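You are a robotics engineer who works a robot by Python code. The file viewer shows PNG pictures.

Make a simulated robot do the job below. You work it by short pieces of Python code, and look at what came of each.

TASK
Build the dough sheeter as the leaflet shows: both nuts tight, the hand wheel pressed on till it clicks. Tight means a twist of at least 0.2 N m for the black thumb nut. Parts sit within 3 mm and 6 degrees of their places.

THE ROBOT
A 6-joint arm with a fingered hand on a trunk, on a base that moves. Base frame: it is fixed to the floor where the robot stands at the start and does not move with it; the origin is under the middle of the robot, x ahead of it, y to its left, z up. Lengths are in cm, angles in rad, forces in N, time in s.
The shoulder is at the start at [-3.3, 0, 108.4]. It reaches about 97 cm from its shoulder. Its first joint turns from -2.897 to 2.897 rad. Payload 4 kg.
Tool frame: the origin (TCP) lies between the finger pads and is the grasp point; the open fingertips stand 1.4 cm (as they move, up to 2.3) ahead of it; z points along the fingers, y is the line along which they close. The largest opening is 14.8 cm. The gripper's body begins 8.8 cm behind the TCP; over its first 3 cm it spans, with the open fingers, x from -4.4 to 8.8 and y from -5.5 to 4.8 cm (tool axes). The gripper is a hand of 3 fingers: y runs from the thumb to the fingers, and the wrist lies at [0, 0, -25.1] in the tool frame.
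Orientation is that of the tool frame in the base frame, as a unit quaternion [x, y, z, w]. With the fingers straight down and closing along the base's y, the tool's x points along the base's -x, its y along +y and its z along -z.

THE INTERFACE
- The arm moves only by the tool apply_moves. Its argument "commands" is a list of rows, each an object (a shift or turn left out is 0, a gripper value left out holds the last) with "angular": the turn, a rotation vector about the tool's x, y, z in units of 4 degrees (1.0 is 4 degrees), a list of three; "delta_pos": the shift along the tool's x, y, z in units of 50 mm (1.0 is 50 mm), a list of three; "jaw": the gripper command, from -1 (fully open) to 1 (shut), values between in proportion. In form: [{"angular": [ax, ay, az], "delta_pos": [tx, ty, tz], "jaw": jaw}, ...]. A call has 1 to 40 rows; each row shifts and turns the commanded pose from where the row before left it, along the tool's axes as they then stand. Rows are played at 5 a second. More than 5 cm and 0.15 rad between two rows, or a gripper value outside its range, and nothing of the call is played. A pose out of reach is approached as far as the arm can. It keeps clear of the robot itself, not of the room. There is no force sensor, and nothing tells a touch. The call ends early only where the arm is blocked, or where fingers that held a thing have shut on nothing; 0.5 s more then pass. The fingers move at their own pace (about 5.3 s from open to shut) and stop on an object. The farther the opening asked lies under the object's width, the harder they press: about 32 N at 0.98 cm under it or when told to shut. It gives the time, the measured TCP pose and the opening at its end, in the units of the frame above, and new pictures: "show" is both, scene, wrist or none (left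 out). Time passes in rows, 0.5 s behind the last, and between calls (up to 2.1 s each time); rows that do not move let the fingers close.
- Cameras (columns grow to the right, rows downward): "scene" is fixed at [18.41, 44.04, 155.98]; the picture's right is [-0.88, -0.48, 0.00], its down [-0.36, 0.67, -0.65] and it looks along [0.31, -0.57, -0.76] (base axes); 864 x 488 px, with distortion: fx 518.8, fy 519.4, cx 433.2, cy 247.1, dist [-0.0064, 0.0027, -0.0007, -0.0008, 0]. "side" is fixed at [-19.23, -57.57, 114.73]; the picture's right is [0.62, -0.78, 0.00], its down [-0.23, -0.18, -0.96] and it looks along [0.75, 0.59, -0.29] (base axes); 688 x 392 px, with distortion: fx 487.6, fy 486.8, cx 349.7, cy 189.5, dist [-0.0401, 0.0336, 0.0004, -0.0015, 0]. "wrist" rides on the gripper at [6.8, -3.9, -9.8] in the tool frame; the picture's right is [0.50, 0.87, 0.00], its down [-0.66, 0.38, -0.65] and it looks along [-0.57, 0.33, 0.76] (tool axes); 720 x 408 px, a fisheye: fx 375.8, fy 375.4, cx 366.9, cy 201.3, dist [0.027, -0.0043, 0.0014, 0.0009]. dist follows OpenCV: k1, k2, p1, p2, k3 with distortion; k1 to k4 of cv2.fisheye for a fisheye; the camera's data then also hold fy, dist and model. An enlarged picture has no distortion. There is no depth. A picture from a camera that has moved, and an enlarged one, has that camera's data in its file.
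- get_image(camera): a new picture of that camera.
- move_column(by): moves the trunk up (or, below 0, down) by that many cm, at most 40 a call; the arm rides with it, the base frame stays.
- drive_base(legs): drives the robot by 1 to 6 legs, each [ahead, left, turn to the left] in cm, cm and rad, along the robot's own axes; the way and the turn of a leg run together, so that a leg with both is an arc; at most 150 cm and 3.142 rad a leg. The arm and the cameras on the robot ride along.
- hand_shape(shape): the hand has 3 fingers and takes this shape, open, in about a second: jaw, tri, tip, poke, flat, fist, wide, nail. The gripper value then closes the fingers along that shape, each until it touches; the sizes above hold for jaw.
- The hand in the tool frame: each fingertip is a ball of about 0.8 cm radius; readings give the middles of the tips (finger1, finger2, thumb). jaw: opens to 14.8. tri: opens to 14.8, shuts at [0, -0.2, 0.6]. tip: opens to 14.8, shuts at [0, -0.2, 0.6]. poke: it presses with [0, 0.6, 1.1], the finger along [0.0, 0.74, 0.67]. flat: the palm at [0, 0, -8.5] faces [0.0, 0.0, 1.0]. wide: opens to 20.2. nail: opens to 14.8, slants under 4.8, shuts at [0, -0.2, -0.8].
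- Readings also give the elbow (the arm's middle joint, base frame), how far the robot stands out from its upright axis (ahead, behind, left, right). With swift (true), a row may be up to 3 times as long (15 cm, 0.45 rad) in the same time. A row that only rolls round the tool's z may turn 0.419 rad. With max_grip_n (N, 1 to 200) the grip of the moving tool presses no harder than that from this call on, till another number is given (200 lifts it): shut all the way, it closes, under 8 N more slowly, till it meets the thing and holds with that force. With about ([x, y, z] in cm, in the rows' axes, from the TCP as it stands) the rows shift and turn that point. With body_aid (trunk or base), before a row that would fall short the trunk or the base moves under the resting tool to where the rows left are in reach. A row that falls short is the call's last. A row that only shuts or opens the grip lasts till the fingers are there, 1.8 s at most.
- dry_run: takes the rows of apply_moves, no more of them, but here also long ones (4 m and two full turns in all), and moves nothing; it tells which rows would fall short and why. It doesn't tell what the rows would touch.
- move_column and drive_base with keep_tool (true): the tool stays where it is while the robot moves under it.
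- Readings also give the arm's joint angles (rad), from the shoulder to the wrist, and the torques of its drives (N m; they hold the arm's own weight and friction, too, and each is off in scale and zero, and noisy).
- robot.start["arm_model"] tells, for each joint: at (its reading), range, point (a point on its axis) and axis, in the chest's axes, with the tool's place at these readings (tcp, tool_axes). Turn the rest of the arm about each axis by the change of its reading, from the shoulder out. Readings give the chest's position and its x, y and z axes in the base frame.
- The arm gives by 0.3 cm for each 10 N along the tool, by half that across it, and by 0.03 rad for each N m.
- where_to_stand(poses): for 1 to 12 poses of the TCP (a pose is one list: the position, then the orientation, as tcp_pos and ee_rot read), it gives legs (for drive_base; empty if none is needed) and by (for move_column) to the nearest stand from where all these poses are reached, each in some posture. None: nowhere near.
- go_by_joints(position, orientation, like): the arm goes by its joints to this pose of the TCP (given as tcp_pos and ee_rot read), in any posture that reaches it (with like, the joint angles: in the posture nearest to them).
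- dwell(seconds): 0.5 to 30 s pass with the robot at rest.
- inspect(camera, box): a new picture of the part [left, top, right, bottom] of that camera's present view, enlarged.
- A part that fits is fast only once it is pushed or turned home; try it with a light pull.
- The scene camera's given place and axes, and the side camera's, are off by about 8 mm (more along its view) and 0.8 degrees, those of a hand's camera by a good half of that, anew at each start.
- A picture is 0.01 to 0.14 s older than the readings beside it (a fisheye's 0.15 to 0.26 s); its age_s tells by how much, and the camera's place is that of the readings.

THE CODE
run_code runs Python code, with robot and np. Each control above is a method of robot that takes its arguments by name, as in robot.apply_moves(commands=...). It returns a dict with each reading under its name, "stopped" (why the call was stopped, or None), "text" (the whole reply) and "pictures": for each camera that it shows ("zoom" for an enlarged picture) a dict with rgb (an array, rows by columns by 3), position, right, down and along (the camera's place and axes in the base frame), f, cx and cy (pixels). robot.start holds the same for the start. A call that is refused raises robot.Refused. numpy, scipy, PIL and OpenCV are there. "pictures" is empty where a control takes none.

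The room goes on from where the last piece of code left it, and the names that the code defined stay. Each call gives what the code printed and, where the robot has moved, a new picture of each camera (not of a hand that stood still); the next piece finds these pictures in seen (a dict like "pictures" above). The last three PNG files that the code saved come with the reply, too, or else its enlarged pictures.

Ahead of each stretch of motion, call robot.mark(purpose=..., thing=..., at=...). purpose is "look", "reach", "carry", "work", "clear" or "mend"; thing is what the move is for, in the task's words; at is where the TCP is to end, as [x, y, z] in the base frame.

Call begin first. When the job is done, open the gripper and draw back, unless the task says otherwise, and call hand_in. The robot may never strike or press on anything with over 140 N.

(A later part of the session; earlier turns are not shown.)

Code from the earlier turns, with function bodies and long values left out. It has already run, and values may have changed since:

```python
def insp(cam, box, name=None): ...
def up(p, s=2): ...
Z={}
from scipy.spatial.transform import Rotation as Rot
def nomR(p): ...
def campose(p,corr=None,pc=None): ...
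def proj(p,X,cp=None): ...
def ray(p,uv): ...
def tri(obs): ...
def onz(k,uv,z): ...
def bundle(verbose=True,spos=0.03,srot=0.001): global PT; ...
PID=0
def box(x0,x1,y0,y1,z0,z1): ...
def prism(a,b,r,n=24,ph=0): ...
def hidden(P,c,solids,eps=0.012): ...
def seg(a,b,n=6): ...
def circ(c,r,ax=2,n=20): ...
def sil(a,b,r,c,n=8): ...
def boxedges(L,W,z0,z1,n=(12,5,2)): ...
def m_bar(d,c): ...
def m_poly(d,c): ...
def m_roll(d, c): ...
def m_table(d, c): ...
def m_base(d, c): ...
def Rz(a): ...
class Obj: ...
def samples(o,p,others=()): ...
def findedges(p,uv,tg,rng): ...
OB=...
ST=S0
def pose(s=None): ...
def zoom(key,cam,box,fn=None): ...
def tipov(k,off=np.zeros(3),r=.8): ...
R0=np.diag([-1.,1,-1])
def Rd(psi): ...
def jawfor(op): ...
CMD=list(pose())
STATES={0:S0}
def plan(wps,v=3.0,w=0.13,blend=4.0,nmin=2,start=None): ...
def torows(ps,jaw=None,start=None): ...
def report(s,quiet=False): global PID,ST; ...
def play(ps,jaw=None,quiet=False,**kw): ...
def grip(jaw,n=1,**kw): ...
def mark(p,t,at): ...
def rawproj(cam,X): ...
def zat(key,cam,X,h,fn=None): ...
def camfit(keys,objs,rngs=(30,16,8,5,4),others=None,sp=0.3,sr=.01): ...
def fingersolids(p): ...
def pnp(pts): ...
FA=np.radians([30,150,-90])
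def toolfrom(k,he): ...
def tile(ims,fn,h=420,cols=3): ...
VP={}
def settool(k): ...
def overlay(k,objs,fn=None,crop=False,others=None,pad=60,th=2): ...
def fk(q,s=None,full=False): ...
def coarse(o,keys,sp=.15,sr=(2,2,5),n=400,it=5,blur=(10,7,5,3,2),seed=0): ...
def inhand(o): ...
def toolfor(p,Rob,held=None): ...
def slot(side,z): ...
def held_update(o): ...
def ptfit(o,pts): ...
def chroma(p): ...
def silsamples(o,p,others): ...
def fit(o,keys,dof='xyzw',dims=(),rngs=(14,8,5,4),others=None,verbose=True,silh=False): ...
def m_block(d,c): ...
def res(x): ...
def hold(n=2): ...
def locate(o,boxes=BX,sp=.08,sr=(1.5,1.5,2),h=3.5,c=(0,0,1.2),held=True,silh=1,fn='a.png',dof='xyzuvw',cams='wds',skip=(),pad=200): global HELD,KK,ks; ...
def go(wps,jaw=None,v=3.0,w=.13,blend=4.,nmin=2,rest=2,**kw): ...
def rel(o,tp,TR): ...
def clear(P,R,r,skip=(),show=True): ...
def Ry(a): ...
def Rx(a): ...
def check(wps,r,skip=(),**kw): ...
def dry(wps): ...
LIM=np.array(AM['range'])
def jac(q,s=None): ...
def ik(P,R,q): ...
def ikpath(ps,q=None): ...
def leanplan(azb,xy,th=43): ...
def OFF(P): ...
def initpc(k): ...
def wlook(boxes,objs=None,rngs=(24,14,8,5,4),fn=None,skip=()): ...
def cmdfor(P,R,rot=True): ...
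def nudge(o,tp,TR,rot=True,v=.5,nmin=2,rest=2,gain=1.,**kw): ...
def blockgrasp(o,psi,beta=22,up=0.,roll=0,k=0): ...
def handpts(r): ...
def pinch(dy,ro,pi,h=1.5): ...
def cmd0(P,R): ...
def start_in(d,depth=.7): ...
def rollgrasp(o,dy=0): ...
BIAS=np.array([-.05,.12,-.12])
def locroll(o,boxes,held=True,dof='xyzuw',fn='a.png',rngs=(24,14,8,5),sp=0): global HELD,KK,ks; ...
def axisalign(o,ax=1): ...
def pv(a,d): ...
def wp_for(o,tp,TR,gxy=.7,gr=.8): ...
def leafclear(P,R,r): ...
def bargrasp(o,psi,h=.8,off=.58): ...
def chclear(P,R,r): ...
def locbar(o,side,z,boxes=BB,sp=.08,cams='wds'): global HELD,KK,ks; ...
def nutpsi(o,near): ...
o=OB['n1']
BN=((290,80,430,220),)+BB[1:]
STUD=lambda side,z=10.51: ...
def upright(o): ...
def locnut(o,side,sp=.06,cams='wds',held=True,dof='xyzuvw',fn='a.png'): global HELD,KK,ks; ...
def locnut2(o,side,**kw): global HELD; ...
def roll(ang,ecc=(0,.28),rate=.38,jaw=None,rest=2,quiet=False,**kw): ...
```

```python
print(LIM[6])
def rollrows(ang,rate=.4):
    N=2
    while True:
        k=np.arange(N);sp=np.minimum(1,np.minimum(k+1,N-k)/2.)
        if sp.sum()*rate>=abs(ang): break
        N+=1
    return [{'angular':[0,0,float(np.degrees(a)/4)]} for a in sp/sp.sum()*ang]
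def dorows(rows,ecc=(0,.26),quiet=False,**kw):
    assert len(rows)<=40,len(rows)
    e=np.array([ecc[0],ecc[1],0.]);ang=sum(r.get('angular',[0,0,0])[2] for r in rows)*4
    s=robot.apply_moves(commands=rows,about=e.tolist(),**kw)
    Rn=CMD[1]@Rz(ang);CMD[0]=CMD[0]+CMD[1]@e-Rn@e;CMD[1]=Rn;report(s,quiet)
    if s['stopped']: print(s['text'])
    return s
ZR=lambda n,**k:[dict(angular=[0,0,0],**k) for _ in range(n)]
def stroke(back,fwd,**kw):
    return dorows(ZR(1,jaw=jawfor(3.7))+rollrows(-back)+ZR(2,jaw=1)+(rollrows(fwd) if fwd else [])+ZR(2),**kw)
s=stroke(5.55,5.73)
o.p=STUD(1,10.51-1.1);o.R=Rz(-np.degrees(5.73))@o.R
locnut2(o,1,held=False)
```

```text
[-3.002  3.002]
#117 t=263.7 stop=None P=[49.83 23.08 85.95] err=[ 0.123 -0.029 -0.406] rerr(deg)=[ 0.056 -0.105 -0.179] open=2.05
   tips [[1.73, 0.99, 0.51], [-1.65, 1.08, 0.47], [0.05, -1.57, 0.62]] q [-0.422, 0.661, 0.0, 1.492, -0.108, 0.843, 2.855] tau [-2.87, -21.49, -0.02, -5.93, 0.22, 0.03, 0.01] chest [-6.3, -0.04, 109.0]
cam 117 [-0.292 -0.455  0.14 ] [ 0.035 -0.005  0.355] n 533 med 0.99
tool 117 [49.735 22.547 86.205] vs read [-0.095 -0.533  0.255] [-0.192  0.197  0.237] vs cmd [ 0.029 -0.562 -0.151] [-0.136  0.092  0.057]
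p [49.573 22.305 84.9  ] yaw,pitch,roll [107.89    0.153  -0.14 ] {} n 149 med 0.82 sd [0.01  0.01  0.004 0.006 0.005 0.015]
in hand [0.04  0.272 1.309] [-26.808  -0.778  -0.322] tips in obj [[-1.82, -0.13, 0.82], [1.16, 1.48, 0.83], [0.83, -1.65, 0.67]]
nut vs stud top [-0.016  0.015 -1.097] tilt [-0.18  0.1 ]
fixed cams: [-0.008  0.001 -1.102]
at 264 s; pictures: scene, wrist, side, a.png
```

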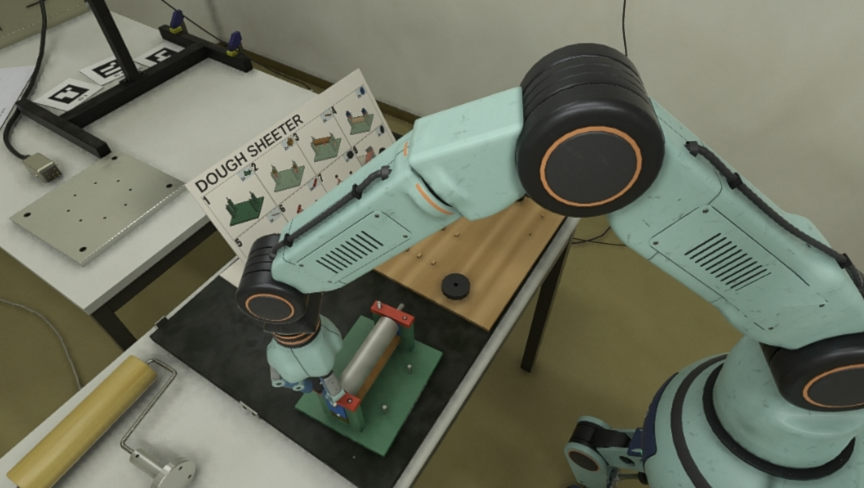

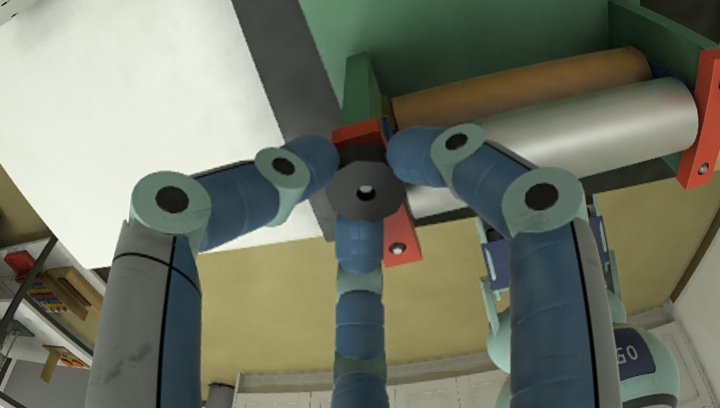

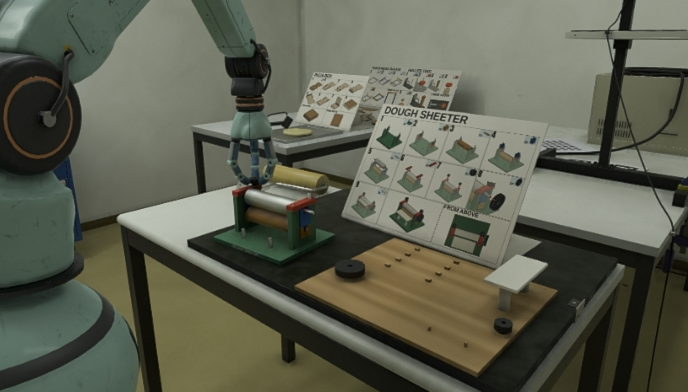

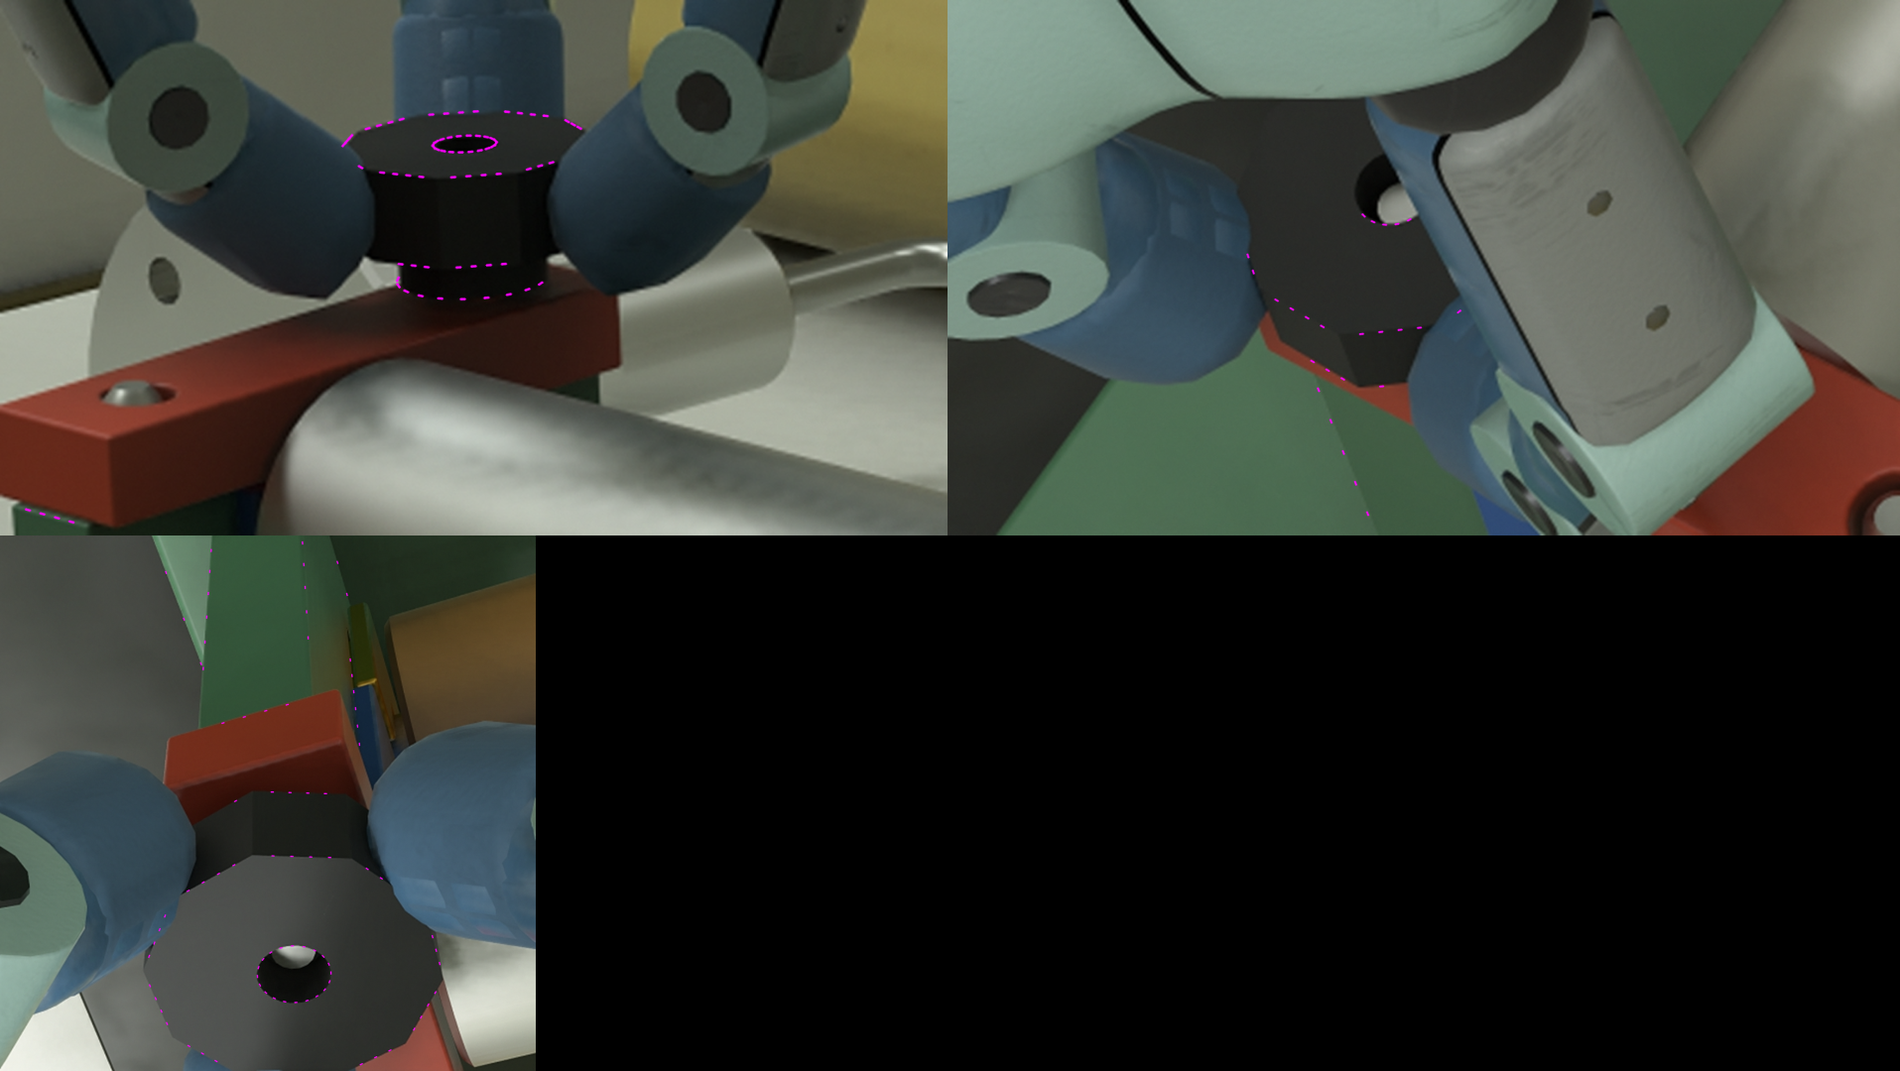

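```python
s=stroke(5.73,5.73)
o.p=STUD(1,10.51-1.19);o.R=Rz(-np.degrees(5.73))@o.R;print('expect yaw',o.eul()[0])
locnut2(o,1,held=False)
```

```text
#118 t=273.1 stop=None P=[49.82 23.05 85.96] err=[ 0.113 -0.059 -0.396] rerr(deg)=[ 0.171  0.468 -0.183] open=2.21
   tips [[1.56, 1.03, 0.59], [-1.62, 0.91, 0.61], [-0.02, -1.66, 0.55]] q [-0.421, 0.663, 0.0, 1.489, -0.103, 0.85, 2.852] tau [-2.71, -23.18, -0.02, -7.65, 0.24, -0.58, -0.03] chest [-6.31, -0.04, 108.99]
expect yaw 139.58527433027444
cam 118 [-0.28  -0.595  0.04 ] [ 0.004 -0.03   0.39 ] n 536 med 0.93
tool 118 [49.704 22.516 86.212] vs read [-0.116 -0.534  0.252] [-0.261 -0.106  0.157] vs cmd [-0.002 -0.593 -0.144] [-0.09   0.362 -0.026]
p [49.576 22.31  84.805] yaw,pitch,roll [139.725   0.126  -0.03 ] {} n 141 med 0.59 sd [0.009 0.008 0.005 0.005 0.004 0.014]
in hand [0.043 0.218 1.41 ] [ 5.109 -0.332 -0.815] tips in obj [[-1.43, 0.93, 0.84], [1.72, 0.53, 0.8], [-0.1, -1.89, 0.83]]
nut vs stud top [-0.013  0.02  -1.191] tilt [-0.12  0.06]
fixed cams: [-0.006  0.002 -1.192]
at 273 s; pictures: scene, wrist, side, a.png
```

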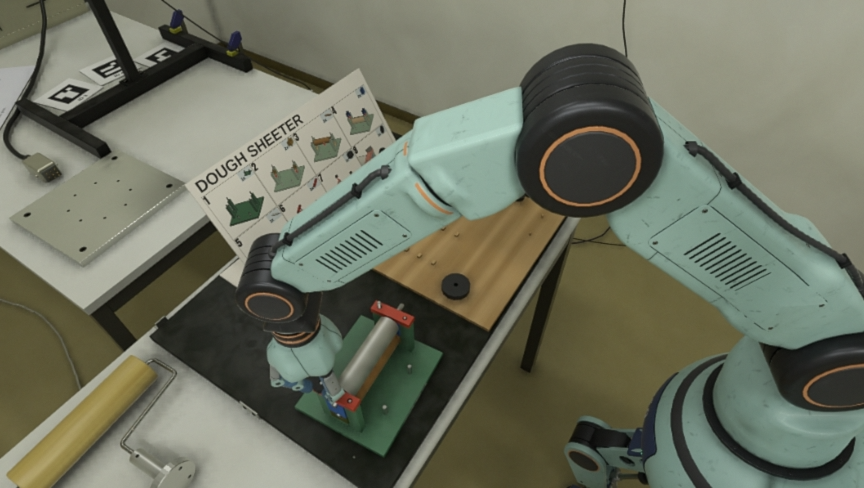

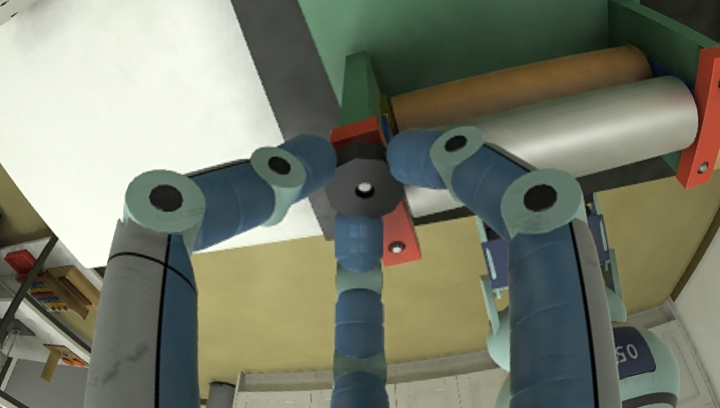

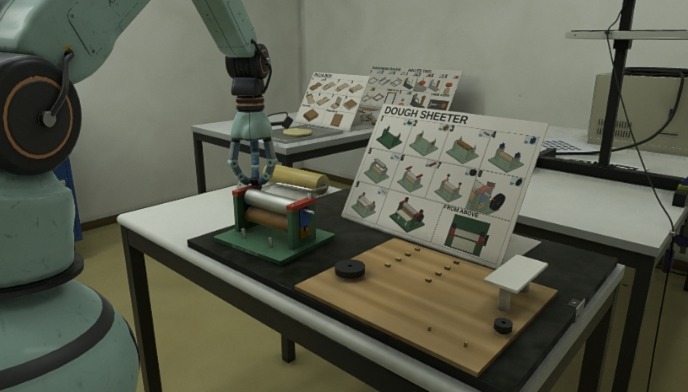

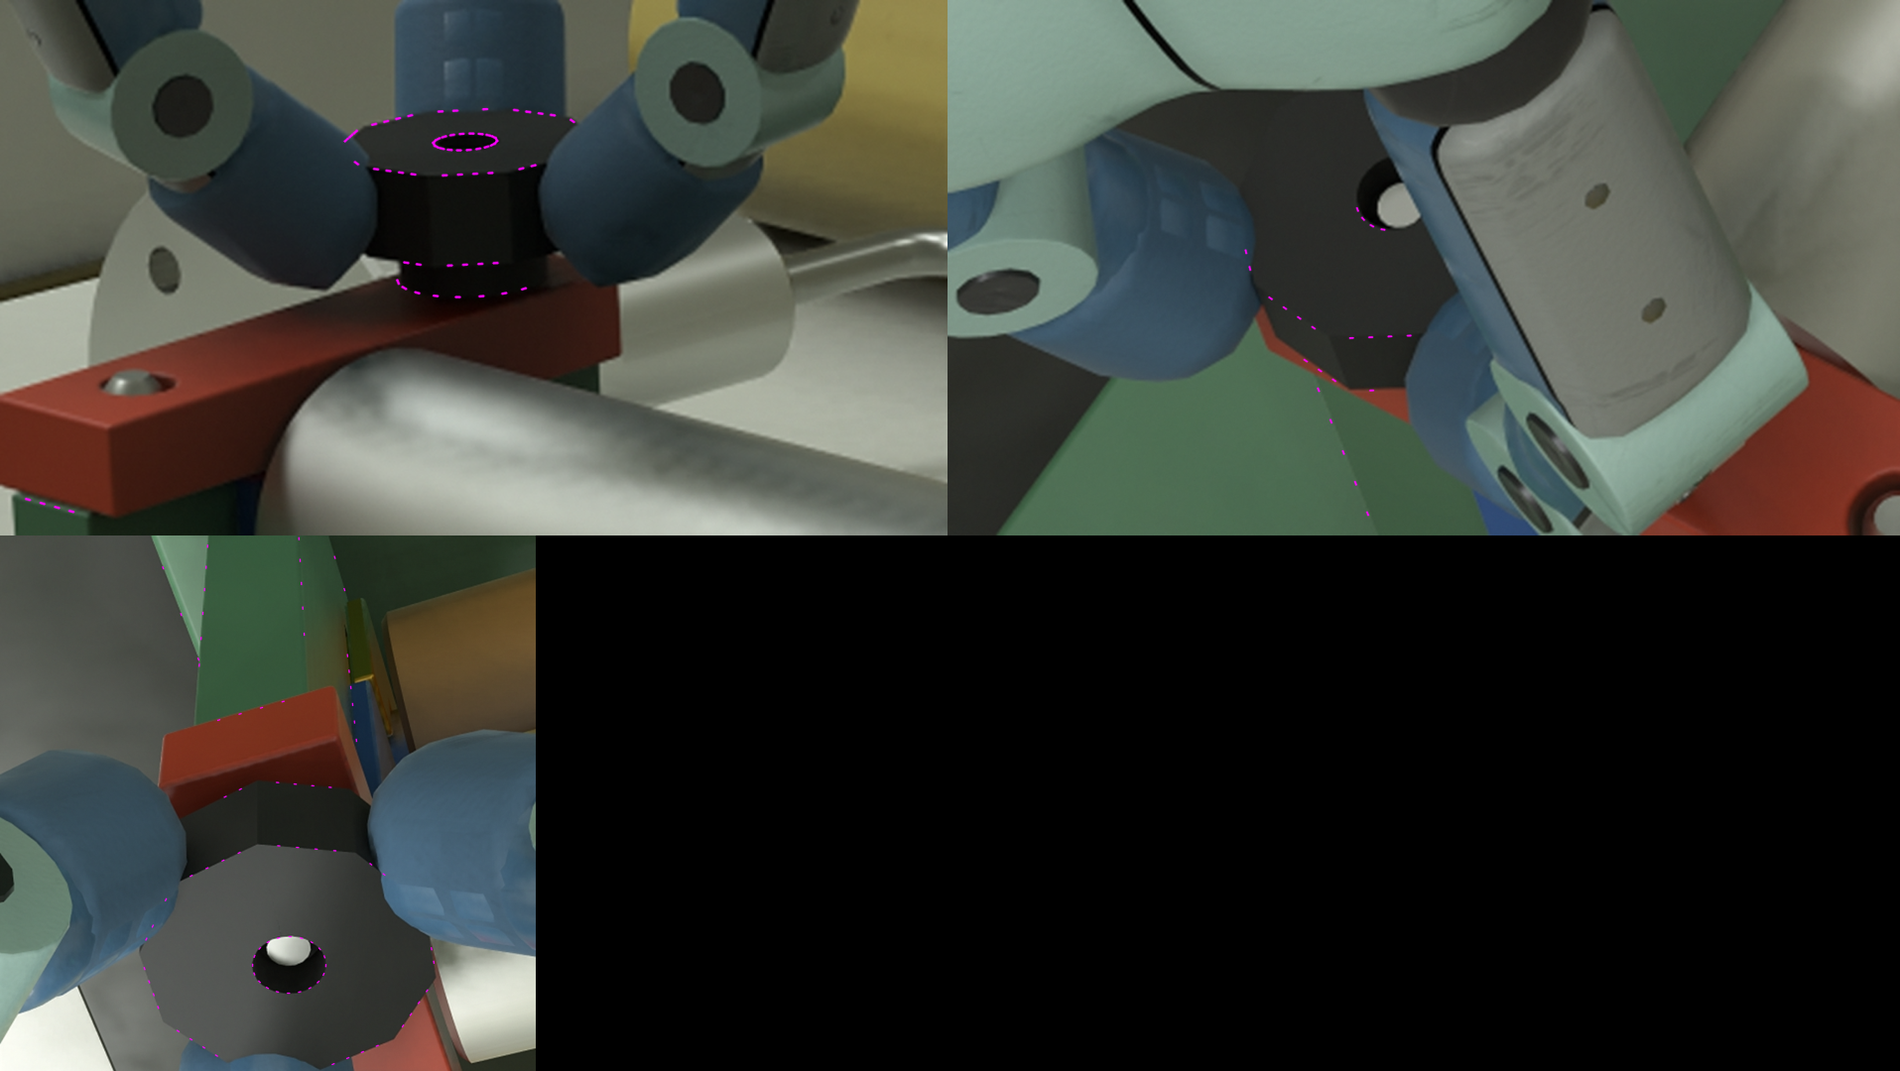

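```python
def twist(s=None):
    T=np.array((s or ST)['fingertips']);return float(np.mean([-np.sin(a)*t[0]+np.cos(a)*t[1] for a,t in zip(FA,T)]))
def line(): print('q7 %.3f tau7 %.2f twist %.3f open %.2f'%(ST['joint angles'][6],ST['joint torques'][6],twist(),ST['opening']),ST['fingertips'],ST['joint torques'])
s=stroke(5.73,2.4,max_grip_n=16);line();tot=2.4
while ST['joint angles'][6]<2.5 and abs(ST['joint torques'][6]+.02)<.13 and abs(twist())<.11 and not ST['stopped']:
    s=dorows([{'angular':[0,0,np.degrees(.15)/4]}]*2,quiet=True);tot+=.3;line()
o.p=STUD(1,10.51-1.24);o.R=Rz(-np.degrees(tot))@o.R;print('expect yaw',o.eul()[0],tot)
locnut2(o,1,held=False)
```

```text
#119 t=280.9 stop=None P=[49.61 22.66 86.04] err=[ 0.236 -0.052 -0.32 ] rerr(deg)=[-0.131 -0.106 -0.239] open=2.22
   tips [[1.67, 0.9, 0.52], [-1.64, 0.94, 0.51], [-0.02, -1.6, 0.51]] q [-0.419, 0.651, 0.0, 1.513, -0.11, 0.831, -0.475] tau [-3.15, -22.36, 0.34, -6.57, 0.51, 0.6, -0.05] chest [-6.26, 0.05, 108.94]
q7 -0.475 tau7 -0.05 twist -0.023 open 2.22 [[1.67, 0.9, 0.52], [-1.64, 0.94, 0.51], [-0.02, -1.6, 0.51]] [-3.15, -22.36, 0.34, -6.57, 0.51, 0.6, -0.05]
q7 -0.178 tau7 0.03 twist -0.023 open 2.22 [[1.67, 0.9, 0.52], [-1.64, 0.94, 0.51], [-0.02, -1.6, 0.51]] [-2.85, -22.89, -0.03, -6.05, 0.53, 0.49, 0.03]
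q7 0.124 tau7 -0.02 twist 0.003 open 2.23 [[1.6, 0.95, 0.51], [-1.64, 0.94, 0.51], [-0.02, -1.6, 0.51]] [-3.37, -21.72, 0.05, -5.97, 0.59, 0.69, -0.02]
q7 0.421 tau7 -0.04 twist 0.003 open 2.23 [[1.6, 0.95, 0.51], [-1.64, 0.94, 0.51], [-0.02, -1.6, 0.51]] [-4.06, -22.17, 0.25, -7.02, 0.69, 0.11, -0.04]
q7 0.724 tau7 0.01 twist -0.047 open 2.22 [[1.62, 0.89, 0.48], [-1.62, 1.03, 0.47], [-0.02, -1.6, 0.51]] [-3.59, -22.9, 0.3, -7.98, 0.63, -0.59, 0.01]
q7 1.026 tau7 0.01 twist -0.047 open 2.23 [[1.62, 0.89, 0.48], [-1.62, 1.03, 0.47], [-0.02, -1.6, 0.51]] [-3.2, -23.25, 0.18, -7.53, 0.57, -0.67, 0.01]
q7 1.325 tau7 0.14 twist -0.058 open 2.22 [[1.62, 0.89, 0.48], [-1.5, 1.08, 0.52], [0.05, -1.44, 0.56]] [-3.83, -22.77, 0.19, -8.22, 0.7, -0.75, 0.14]
expect yaw -100.91734653623223 4.199999999999999
cam 125 [ 0.073 -0.634  0.119] [ 0.195 -0.052  0.031] n 589 med 0.73
tool 125 [49.381 22.39  86.181] vs read [-0.119 -0.58   0.121] [-0.029 -0.171  0.033] vs cmd [ 0.034 -0.728 -0.173] [ 0.095 -0.11  -0.178]
p [49.625 22.276 84.741] yaw,pitch,roll [-92.49   -0.005   0.098] {} n 107 med 0.48 sd [0.009 0.008 0.006 0.005 0.007 0.017]
in hand [0.111 0.23  1.443] [45.384  0.692 -0.244] tips in obj [[-0.6, 1.53, 0.96], [1.73, -0.55, 0.94], [-1.16, -1.22, 0.86]]
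nut vs stud top [ 0.035 -0.015 -1.255] tilt [-0.1   0.01]
fixed cams: [-0.016 -0.009 -1.248]
at 286 s; pictures: scene, wrist, side, a.png
```

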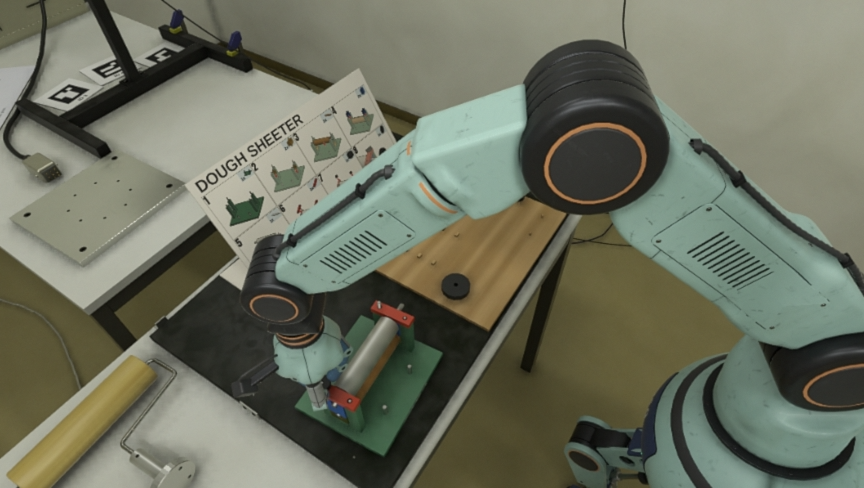

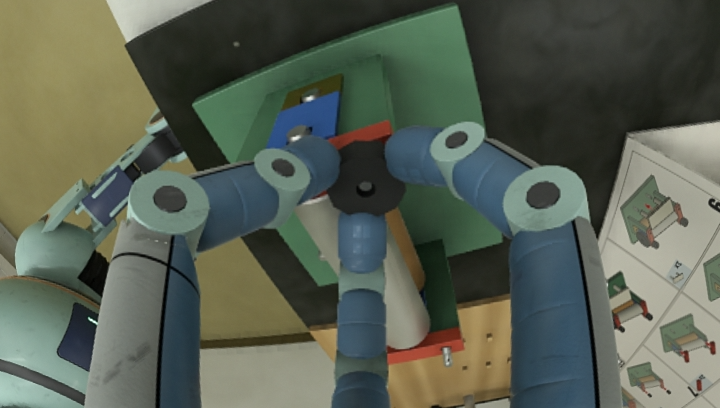

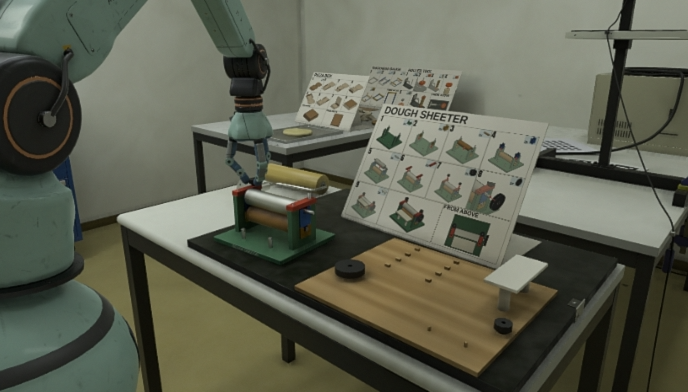

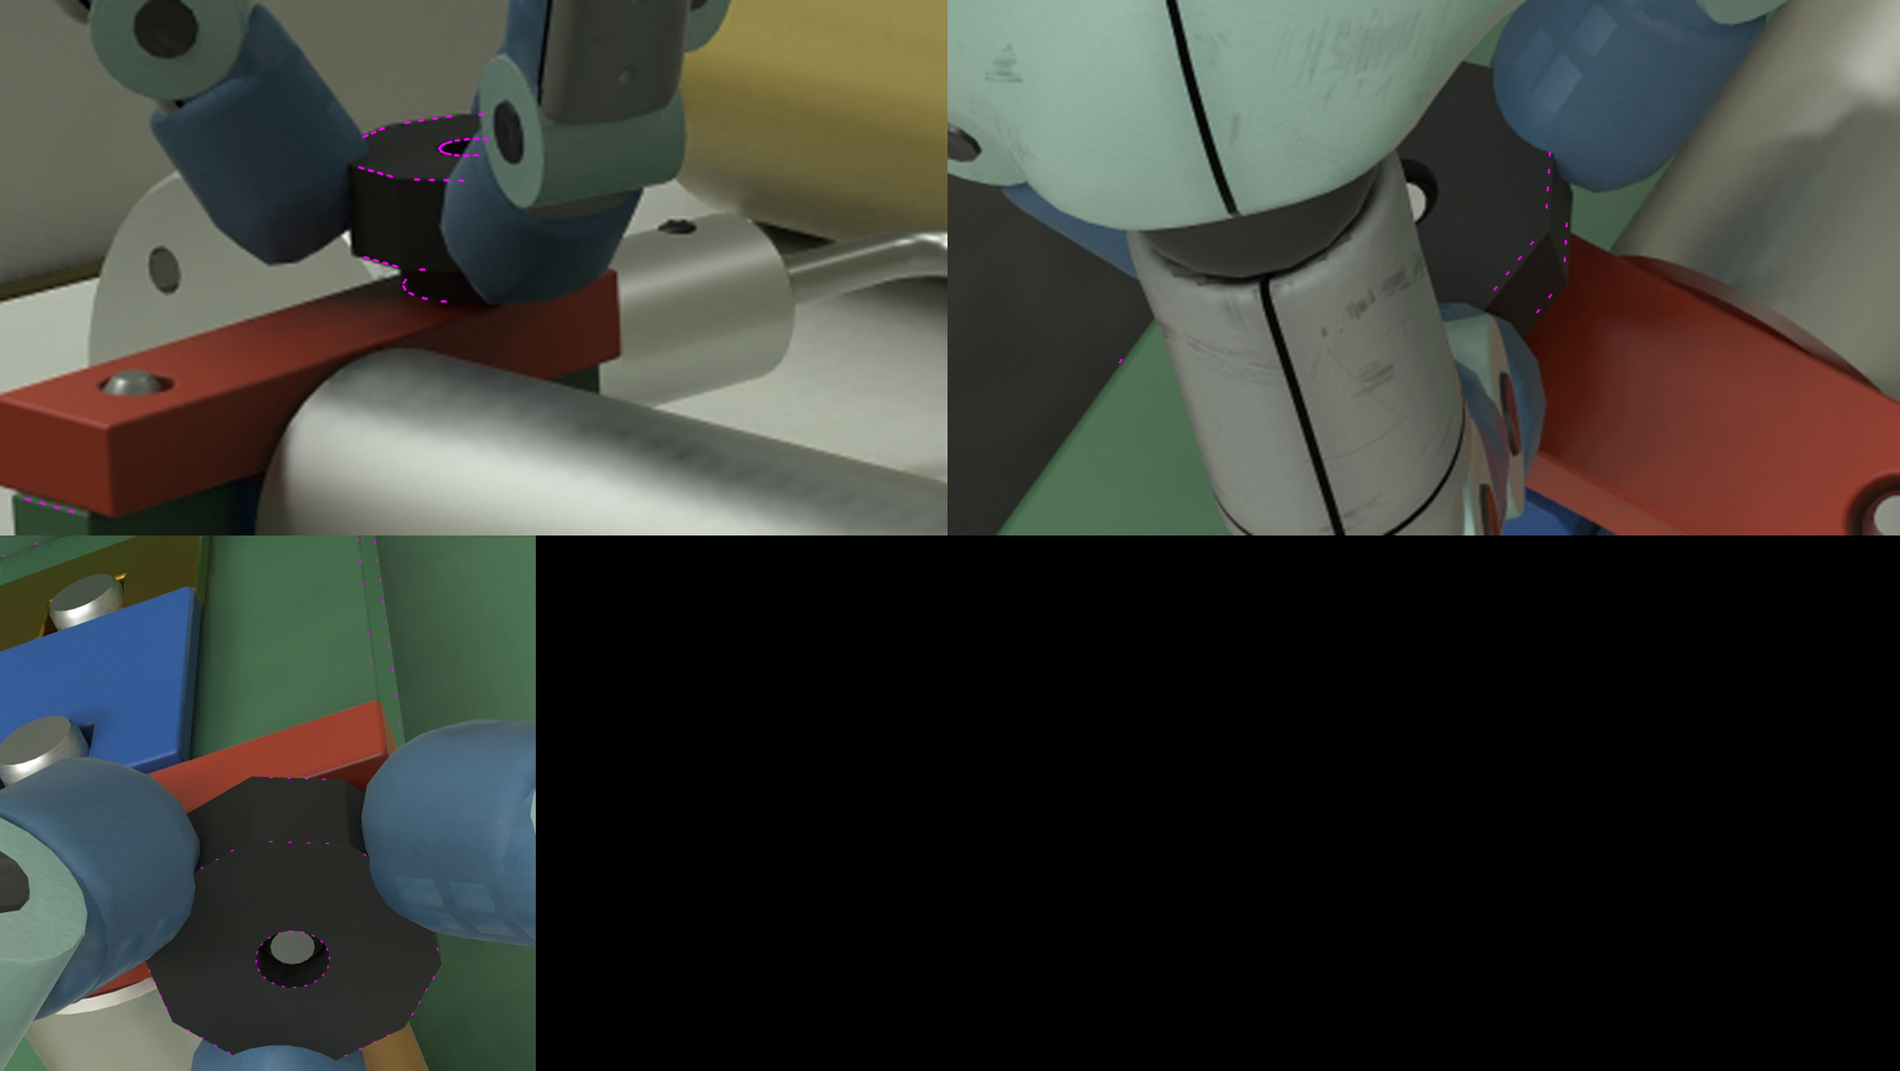

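```python
t7=[STATES[k]['joint torques'][6] for k in range(48,124)];print(np.mean(t7),np.std(t7));T70=np.mean(t7)
tot=0
for _ in range(4):
    s=dorows([{'angular':[0,0,np.degrees(.1)/4]}]+ZR(1),quiet=True);tot+=.1;line()
    if ST['joint torques'][6]-T70>.35 or ST['stopped']: break
print('before',o.eul()[0],'hand turned',np.degrees(tot));o.R=Rz(-np.degrees(tot)*.4)@o.R
locnut2(o,1,held=False)
```

```text
-0.021710526315789472 0.03326085726554234
q7 1.421 tau7 0.16 twist -0.058 open 2.22 [[1.62, 0.89, 0.48], [-1.5, 1.08, 0.52], [0.05, -1.44, 0.56]] [-3.73, -22.45, 0.04, -8.12, 0.72, -0.61, 0.16]
q7 1.518 tau7 0.16 twist -0.058 open 2.22 [[1.62, 0.89, 0.48], [-1.5, 1.08, 0.52], [0.05, -1.44, 0.56]] [-3.67, -22.72, 0.34, -8.09, 0.6, -0.64, 0.16]
q7 1.623 tau7 0.21 twist -0.056 open 2.22 [[1.84, 0.82, 0.54], [-1.54, 0.9, 0.47], [0.05, -1.44, 0.56]] [-4.06, -22.54, 0.37, -7.96, 0.63, -0.76, 0.21]
q7 1.723 tau7 0.27 twist -0.066 open 2.23 [[1.84, 0.82, 0.54], [-1.54, 0.9, 0.47], [0.02, -1.53, 0.46]] [-3.89, -23.62, 0.13, -8.68, 0.65, -1.25, 0.27]
before -92.48976933334063 hand turned 22.918311805232932
cam 129 [ 0.237 -0.286  0.06 ] [-0.178  0.746  0.245] n 453 med 0.48
tool 129 [49.42  22.795 86.21 ] vs read [-0.01  -0.395  0.31 ] [-0.302  0.626  0.189] vs cmd [-0.015 -0.376 -0.144] [-0.154  0.604  0.388]
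p [49.534 22.468 84.671] yaw,pitch,roll [-101.693   -0.576   -2.15 ] {} n 92 med 0.57 sd [0.024 0.018 0.01  0.01  0.017 0.038]
in hand [0.016 0.325 1.544] [58.529  0.444 -1.96 ] tips in obj [[-0.54, 1.78, 1.06], [1.29, -1.06, 1.05], [-1.59, -1.0, 1.04]]
nut vs stud top [-0.05   0.18  -1.325] tilt [2.22 0.13]
fixed cams: [ 0.009  0.139 -1.316]
at 288 s; pictures: scene, wrist, side, a.png
```

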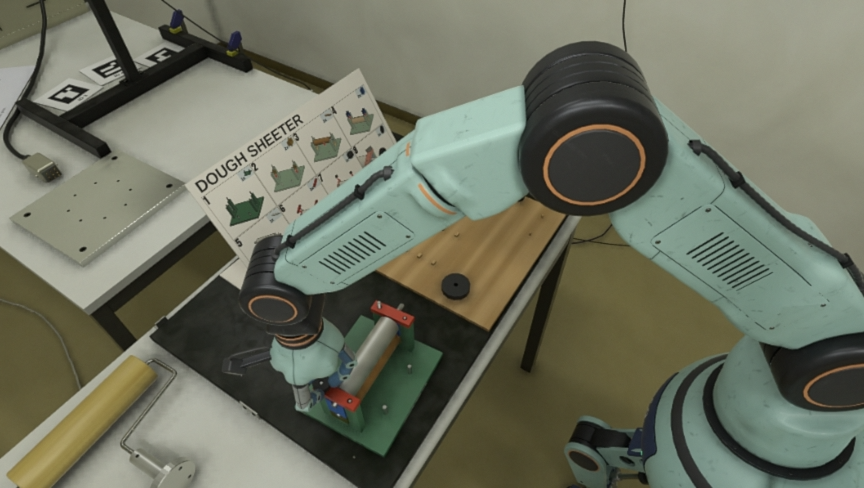

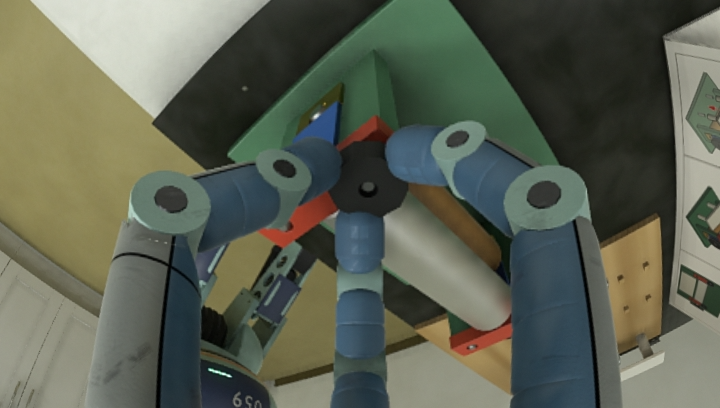

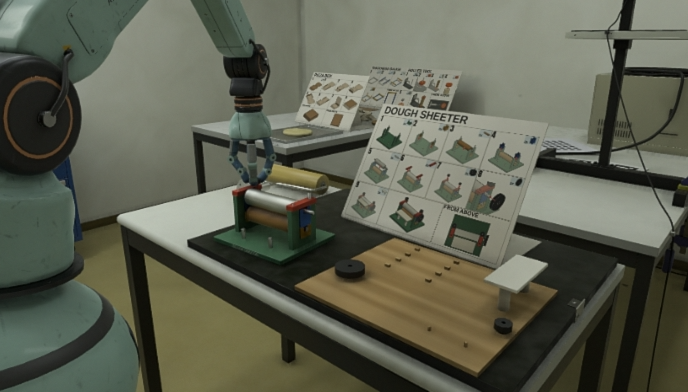

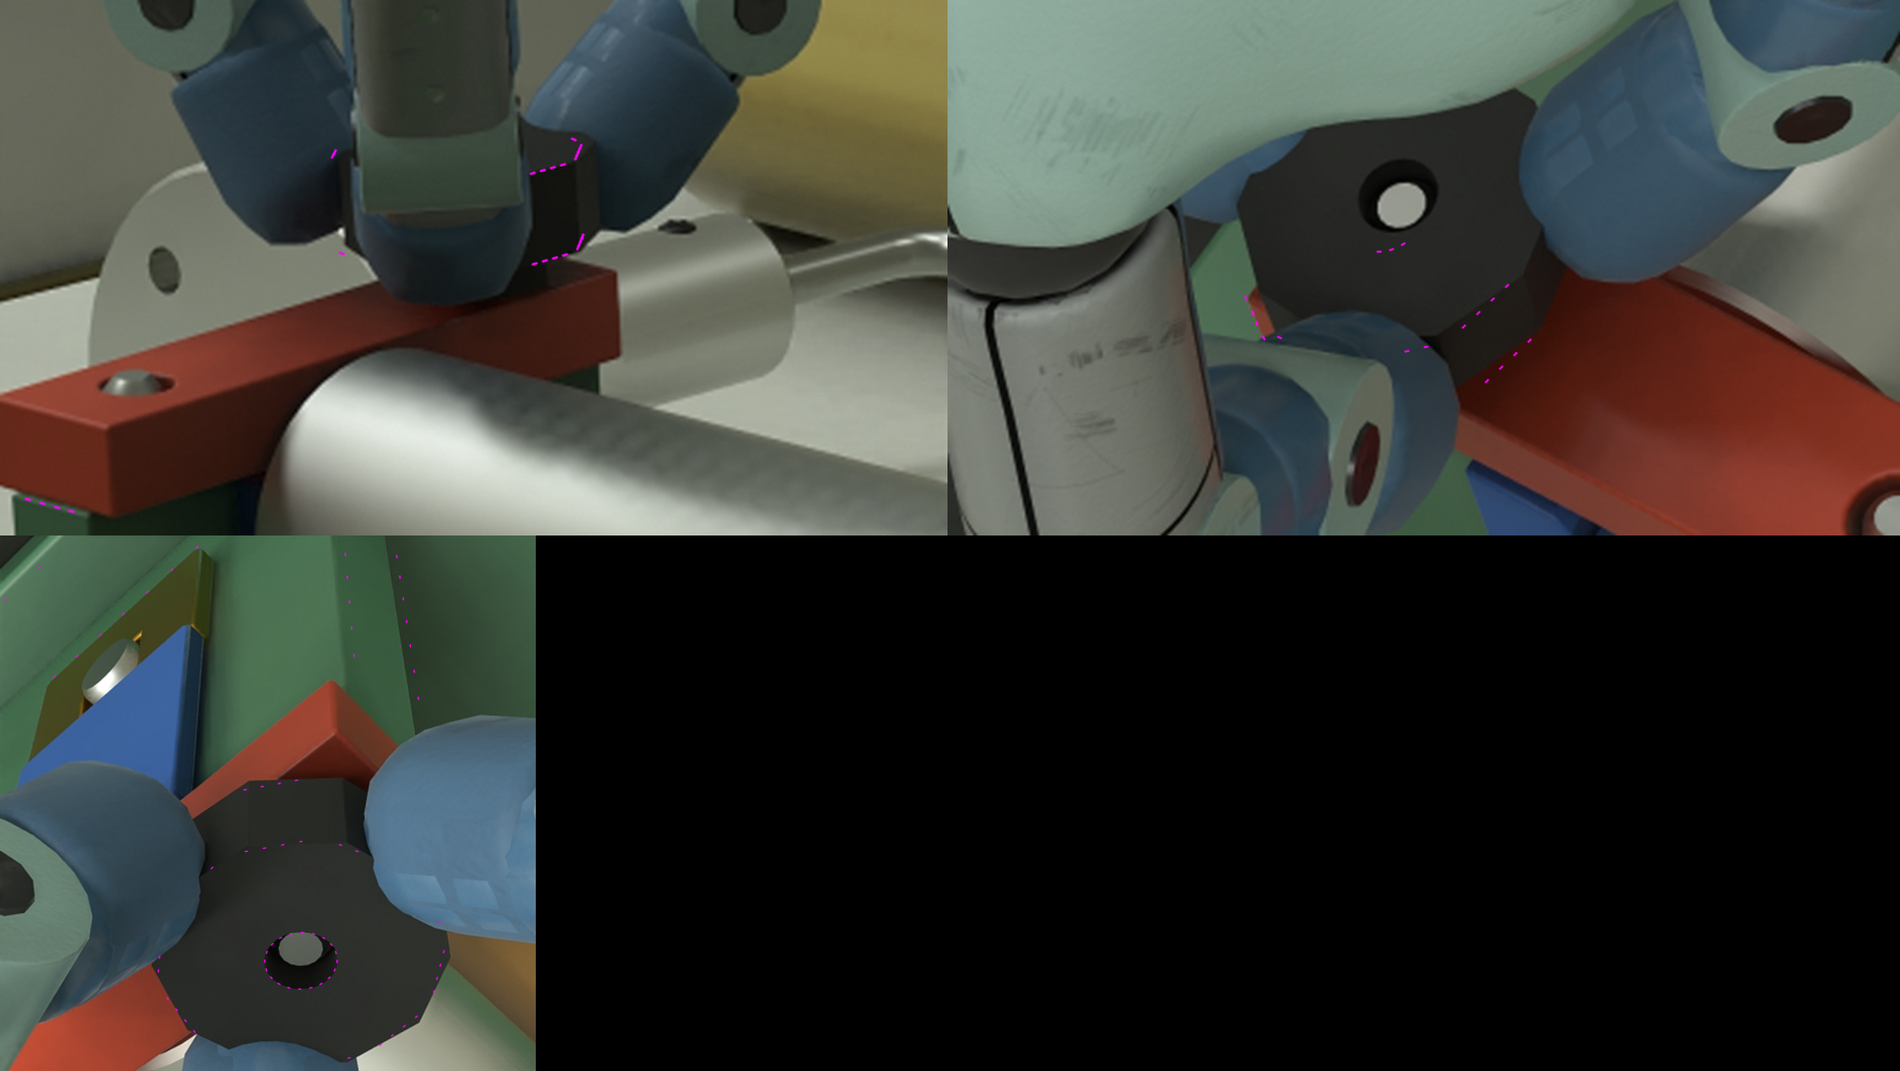

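```python
def nutyaw(o,side,y0,z=-1.255):
    for cam in('side','scene'):
        k=zat('q'+cam,cam,STUD(side,10),2.4)
    P,R=pose();P=P+OFF(P)
    for k in('qside','qscene'): Z[k]['tool']=(P,R)
    o.p=STUD(side,10.51+z)+[-.01,0,0];o.R=Rz(y0)
    fit(o,['qside','qscene'],'w',rngs=(20,12,8,5))
    tile([overlay(k,[o]) for k in('qside','qscene')],'a.png',540,2)
nutyaw(o,1,-111)
for _ in range(2):
    s=dorows([{'angular':[0,0,np.degrees(.1)/4]}]+ZR(1),quiet=True);line()
    if ST['joint torques'][6]-T70>.38 or ST['stopped']: break
nutyaw(o,1,o.eul()[0]-8)
```

```text
p [49.58  22.29  84.741] yaw,pitch,roll [-109.507    0.       0.   ] {} n 42 med 0.59 sd [0.041]
q7 1.815 tau7 0.25 twist -0.066 open 2.23 [[1.84, 0.82, 0.54], [-1.54, 0.9, 0.47], [0.02, -1.53, 0.46]] [-2.21, -22.77, -0.09, -9.08, 0.29, -1.14, 0.25]
q7 1.922 tau7 0.33 twist -0.131 open 2.22 [[1.84, 0.82, 0.54], [-1.46, 1.03, 0.52], [-0.02, -1.5, 0.41]] [-1.96, -23.28, 0.09, -9.07, 0.25, -1.13, 0.33]
p [49.58  22.29  84.741] yaw,pitch,roll [-118.299    0.       0.   ] {} n 51 med 0.53 sd [0.066]
at 290 s; pictures: scene, wrist, side, a.png
```

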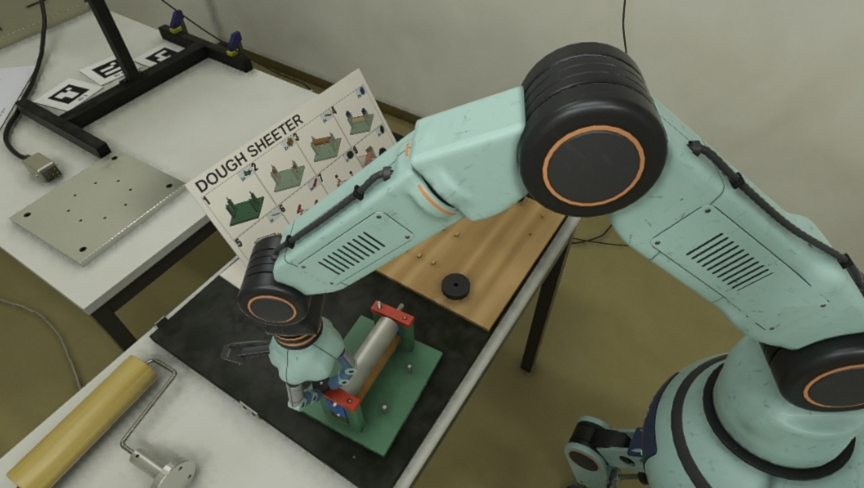

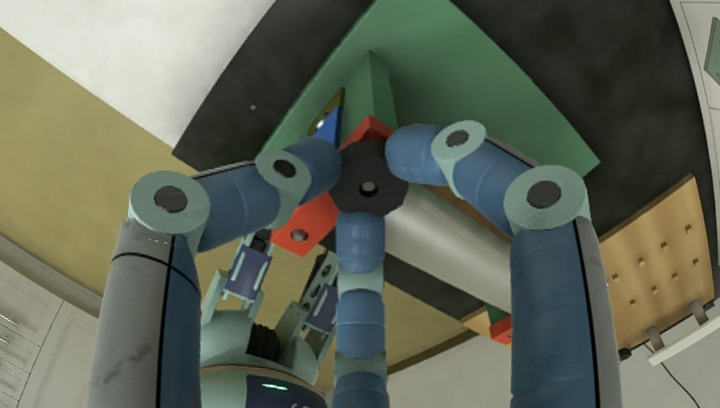

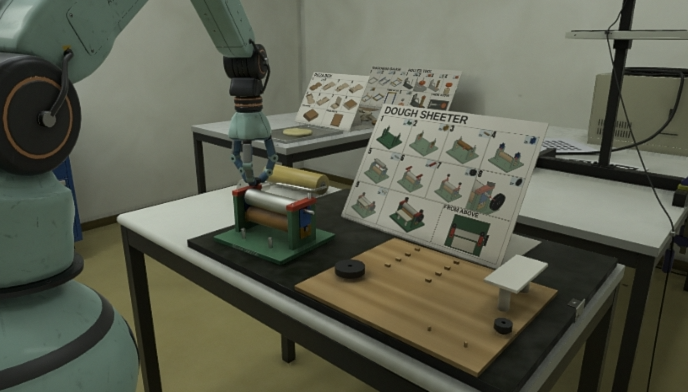

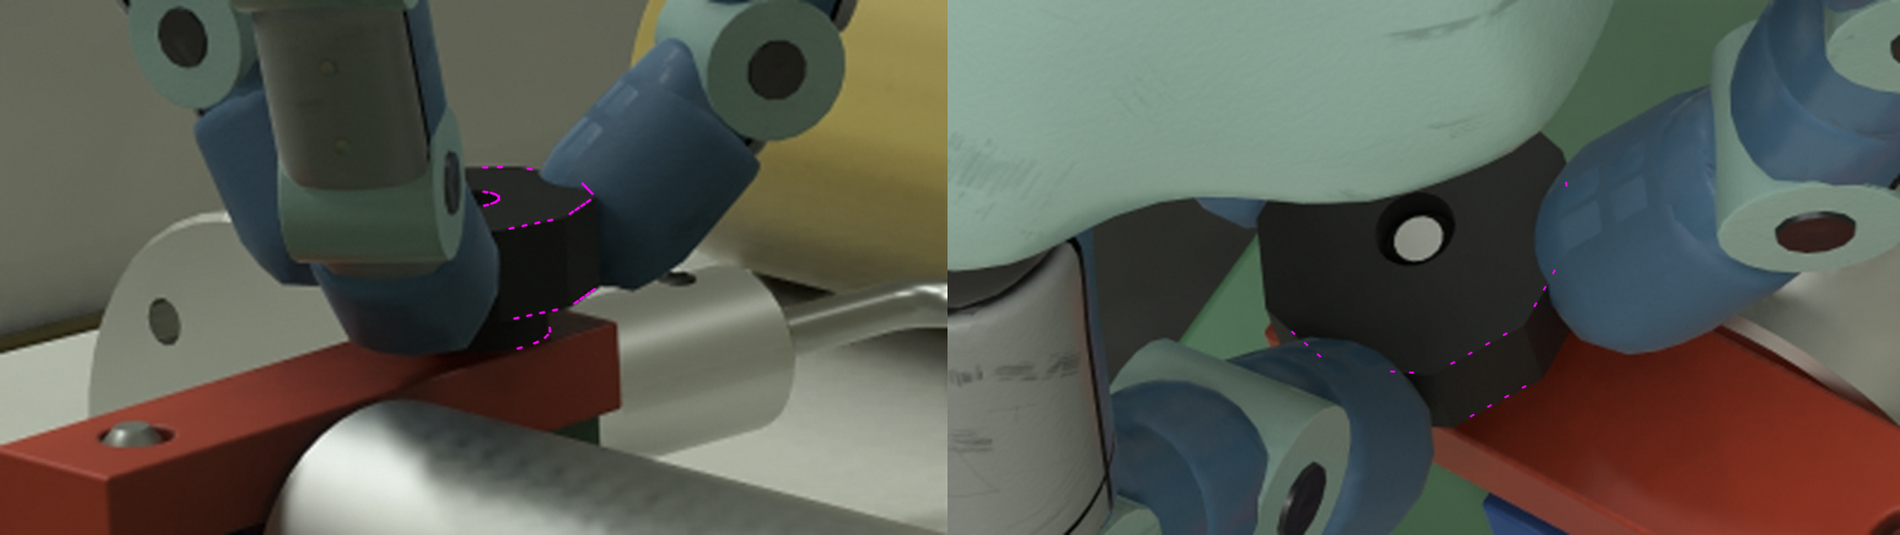

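```python
N1YAW=-118.3
o=OB['n2']
for near in(-150,-115,-80,-45,-10,25):
    psi=nutpsi(o,near);print(round(psi),clear(o.p+[0,0,1.5],Rd(psi),2.75),chclear(o.p+[0,0,1.5],Rd(psi),2.75),min(clear(o.p+[0,0,1.5+z],Rd(psi),2.75).get('tab',9) for z in np.arange(0,5,.5)))
print(np.degrees(Rot.from_matrix(CMD[1]@R0.T).as_rotvec()))
```

```text
-166 {'n2': 0.58, 'tab': 0.18, 'zmin': 75.19} 4.69 -0.06
-130 {'n2': 0.58, 'tab': -1.05, 'zmin': 75.19} 3.14 -1.05
-94 {'n2': 0.58, 'tab': 0.28, 'zmin': 75.19} 3.14 0.28
-58 {'n2': 0.58, 'tab': 1.16, 'zmin': 75.19} 4.71 0.69
-22 {'n2': 0.58, 'tab': -1.05, 'zmin': 75.19} 3.17 -1.05
14 {'n2': 0.58, 'tab': -0.48, 'zmin': 75.19} 2.17 -0.48
[   0.223   -1.231 -172.07 ]
at 290 s; pictures: none, as the robot has not moved
```

```python
psi=-70;Pg,Rg=o.p+[0,0,1.5],Rd(psi);Pc,Rc=cmd0(Pg,Rg);Pc=Pc+[-.15,.05,0]
print(clear(Pg,Rg,2.75))
wps=[(CMD[0]+[0,0,3.6],None),(np.array([46,-8,89.8]),Rd(-120)),(Pc+[-1.5,0,6.5],Rc),(Pc+[0,0,.6],Rc)]
m={}
for p,R in plan(wps,v=.7,w=.04,blend=3):
    for k,v in clear(p+OFF(p)+BIAS,R,2.75).items(): m[k]=min(m.get(k,99),v)
print(m)
ps=plan(wps,v=2.8,w=.14,blend=3);print(len(ps));ikpath(ps)
assert m['tab']>.8 if 'tab' in m else True
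mark('clear','black thumb nut',wps[0][0])
s=play(hold(1),jaw=jawfor(3.9))
mark('reach','second black thumb nut',Pc)
s=play(ps+[ps[-1]]*2)
locate(o,BN,sp=0,held=False,c=(0,0,.8),h=2.5,dof='xyw',silh=0,fn='b.png');print(VP[PID][0]-Pg)
nutyaw(OB['n1'],1,N1YAW)
```

```text
{'n2': 0.58, 'zmin': 75.19}
{'b1': 0.56, 'n1': 0.17, 'steel': 0.54, 'base': 1.21, 'zmin': 75.78, 'n2': 0.47}
28
end q [ 0.68  0.88  0.    1.39  0.15  0.74 -1.13] limit margin 0.75 min|q6| 0.72 max step 0.15 err 0.01
#132 t=290.5 stop=None P=[49.72 23.27 86.14] err=[ 0.234  0.086 -0.214] rerr(deg)=[ 0.128  0.042 -0.13 ] open=3.93
   tips [[2.42, 1.31, 0.61], [-2.45, 1.41, 0.62], [0.04, -2.72, 0.61]] q [-0.426, 0.658, 0.0, 1.497, -0.106, 0.841, 1.925] tau [-1.73, -21.09, 0.3, -5.85, 0.07, 0.01, -0.08] chest [-6.32, 0.0, 108.87]
#133 t=296.6 stop=None P=[ 43.28 -37.95  76.98] err=[ 0.192 -0.207 -0.16 ] rerr(deg)=[0.196 0.094 0.034] open=3.86
   tips [[2.42, 1.31, 0.61], [-2.45, 1.41, 0.62], [0.04, -2.72, 0.61]] q [0.677, 0.89, 0.0, 1.381, 0.152, 0.749, -1.136] tau [2.25, -22.9, 0.08, -5.13, 0.08, -0.06, -0.06] chest [-6.33, 0.0, 108.87]
cam 133 [0.063 0.03  0.318] [ 0.113  0.185 -0.19 ] n 73 med 0.17
tool 133 [ 43.079 -37.901  77.166] vs read [-0.201  0.049  0.186] [ 0.159 -0.03  -0.195] vs cmd [-0.009 -0.158  0.026] [ 0.355  0.064 -0.161]
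p [ 43.092 -37.797  75.12 ] yaw,pitch,roll [50.122  0.     0.   ] {} n 169 med 1.04 sd [0.003 0.003 0.017]
in hand [0.085 0.047 2.046] [120.114   0.132  -0.193] tips in obj [[2.26, 1.38, 1.45], [-0.1, -2.88, 1.42], [-2.42, 1.34, 1.44]]
[-0.021 -0.084  0.546]
p [49.58  22.29  84.741] yaw,pitch,roll [-118.203    0.       0.   ] {} n 172 med 1.0 sd [0.016]
at 297 s; pictures: scene, wrist, side, b.png, a.png
```

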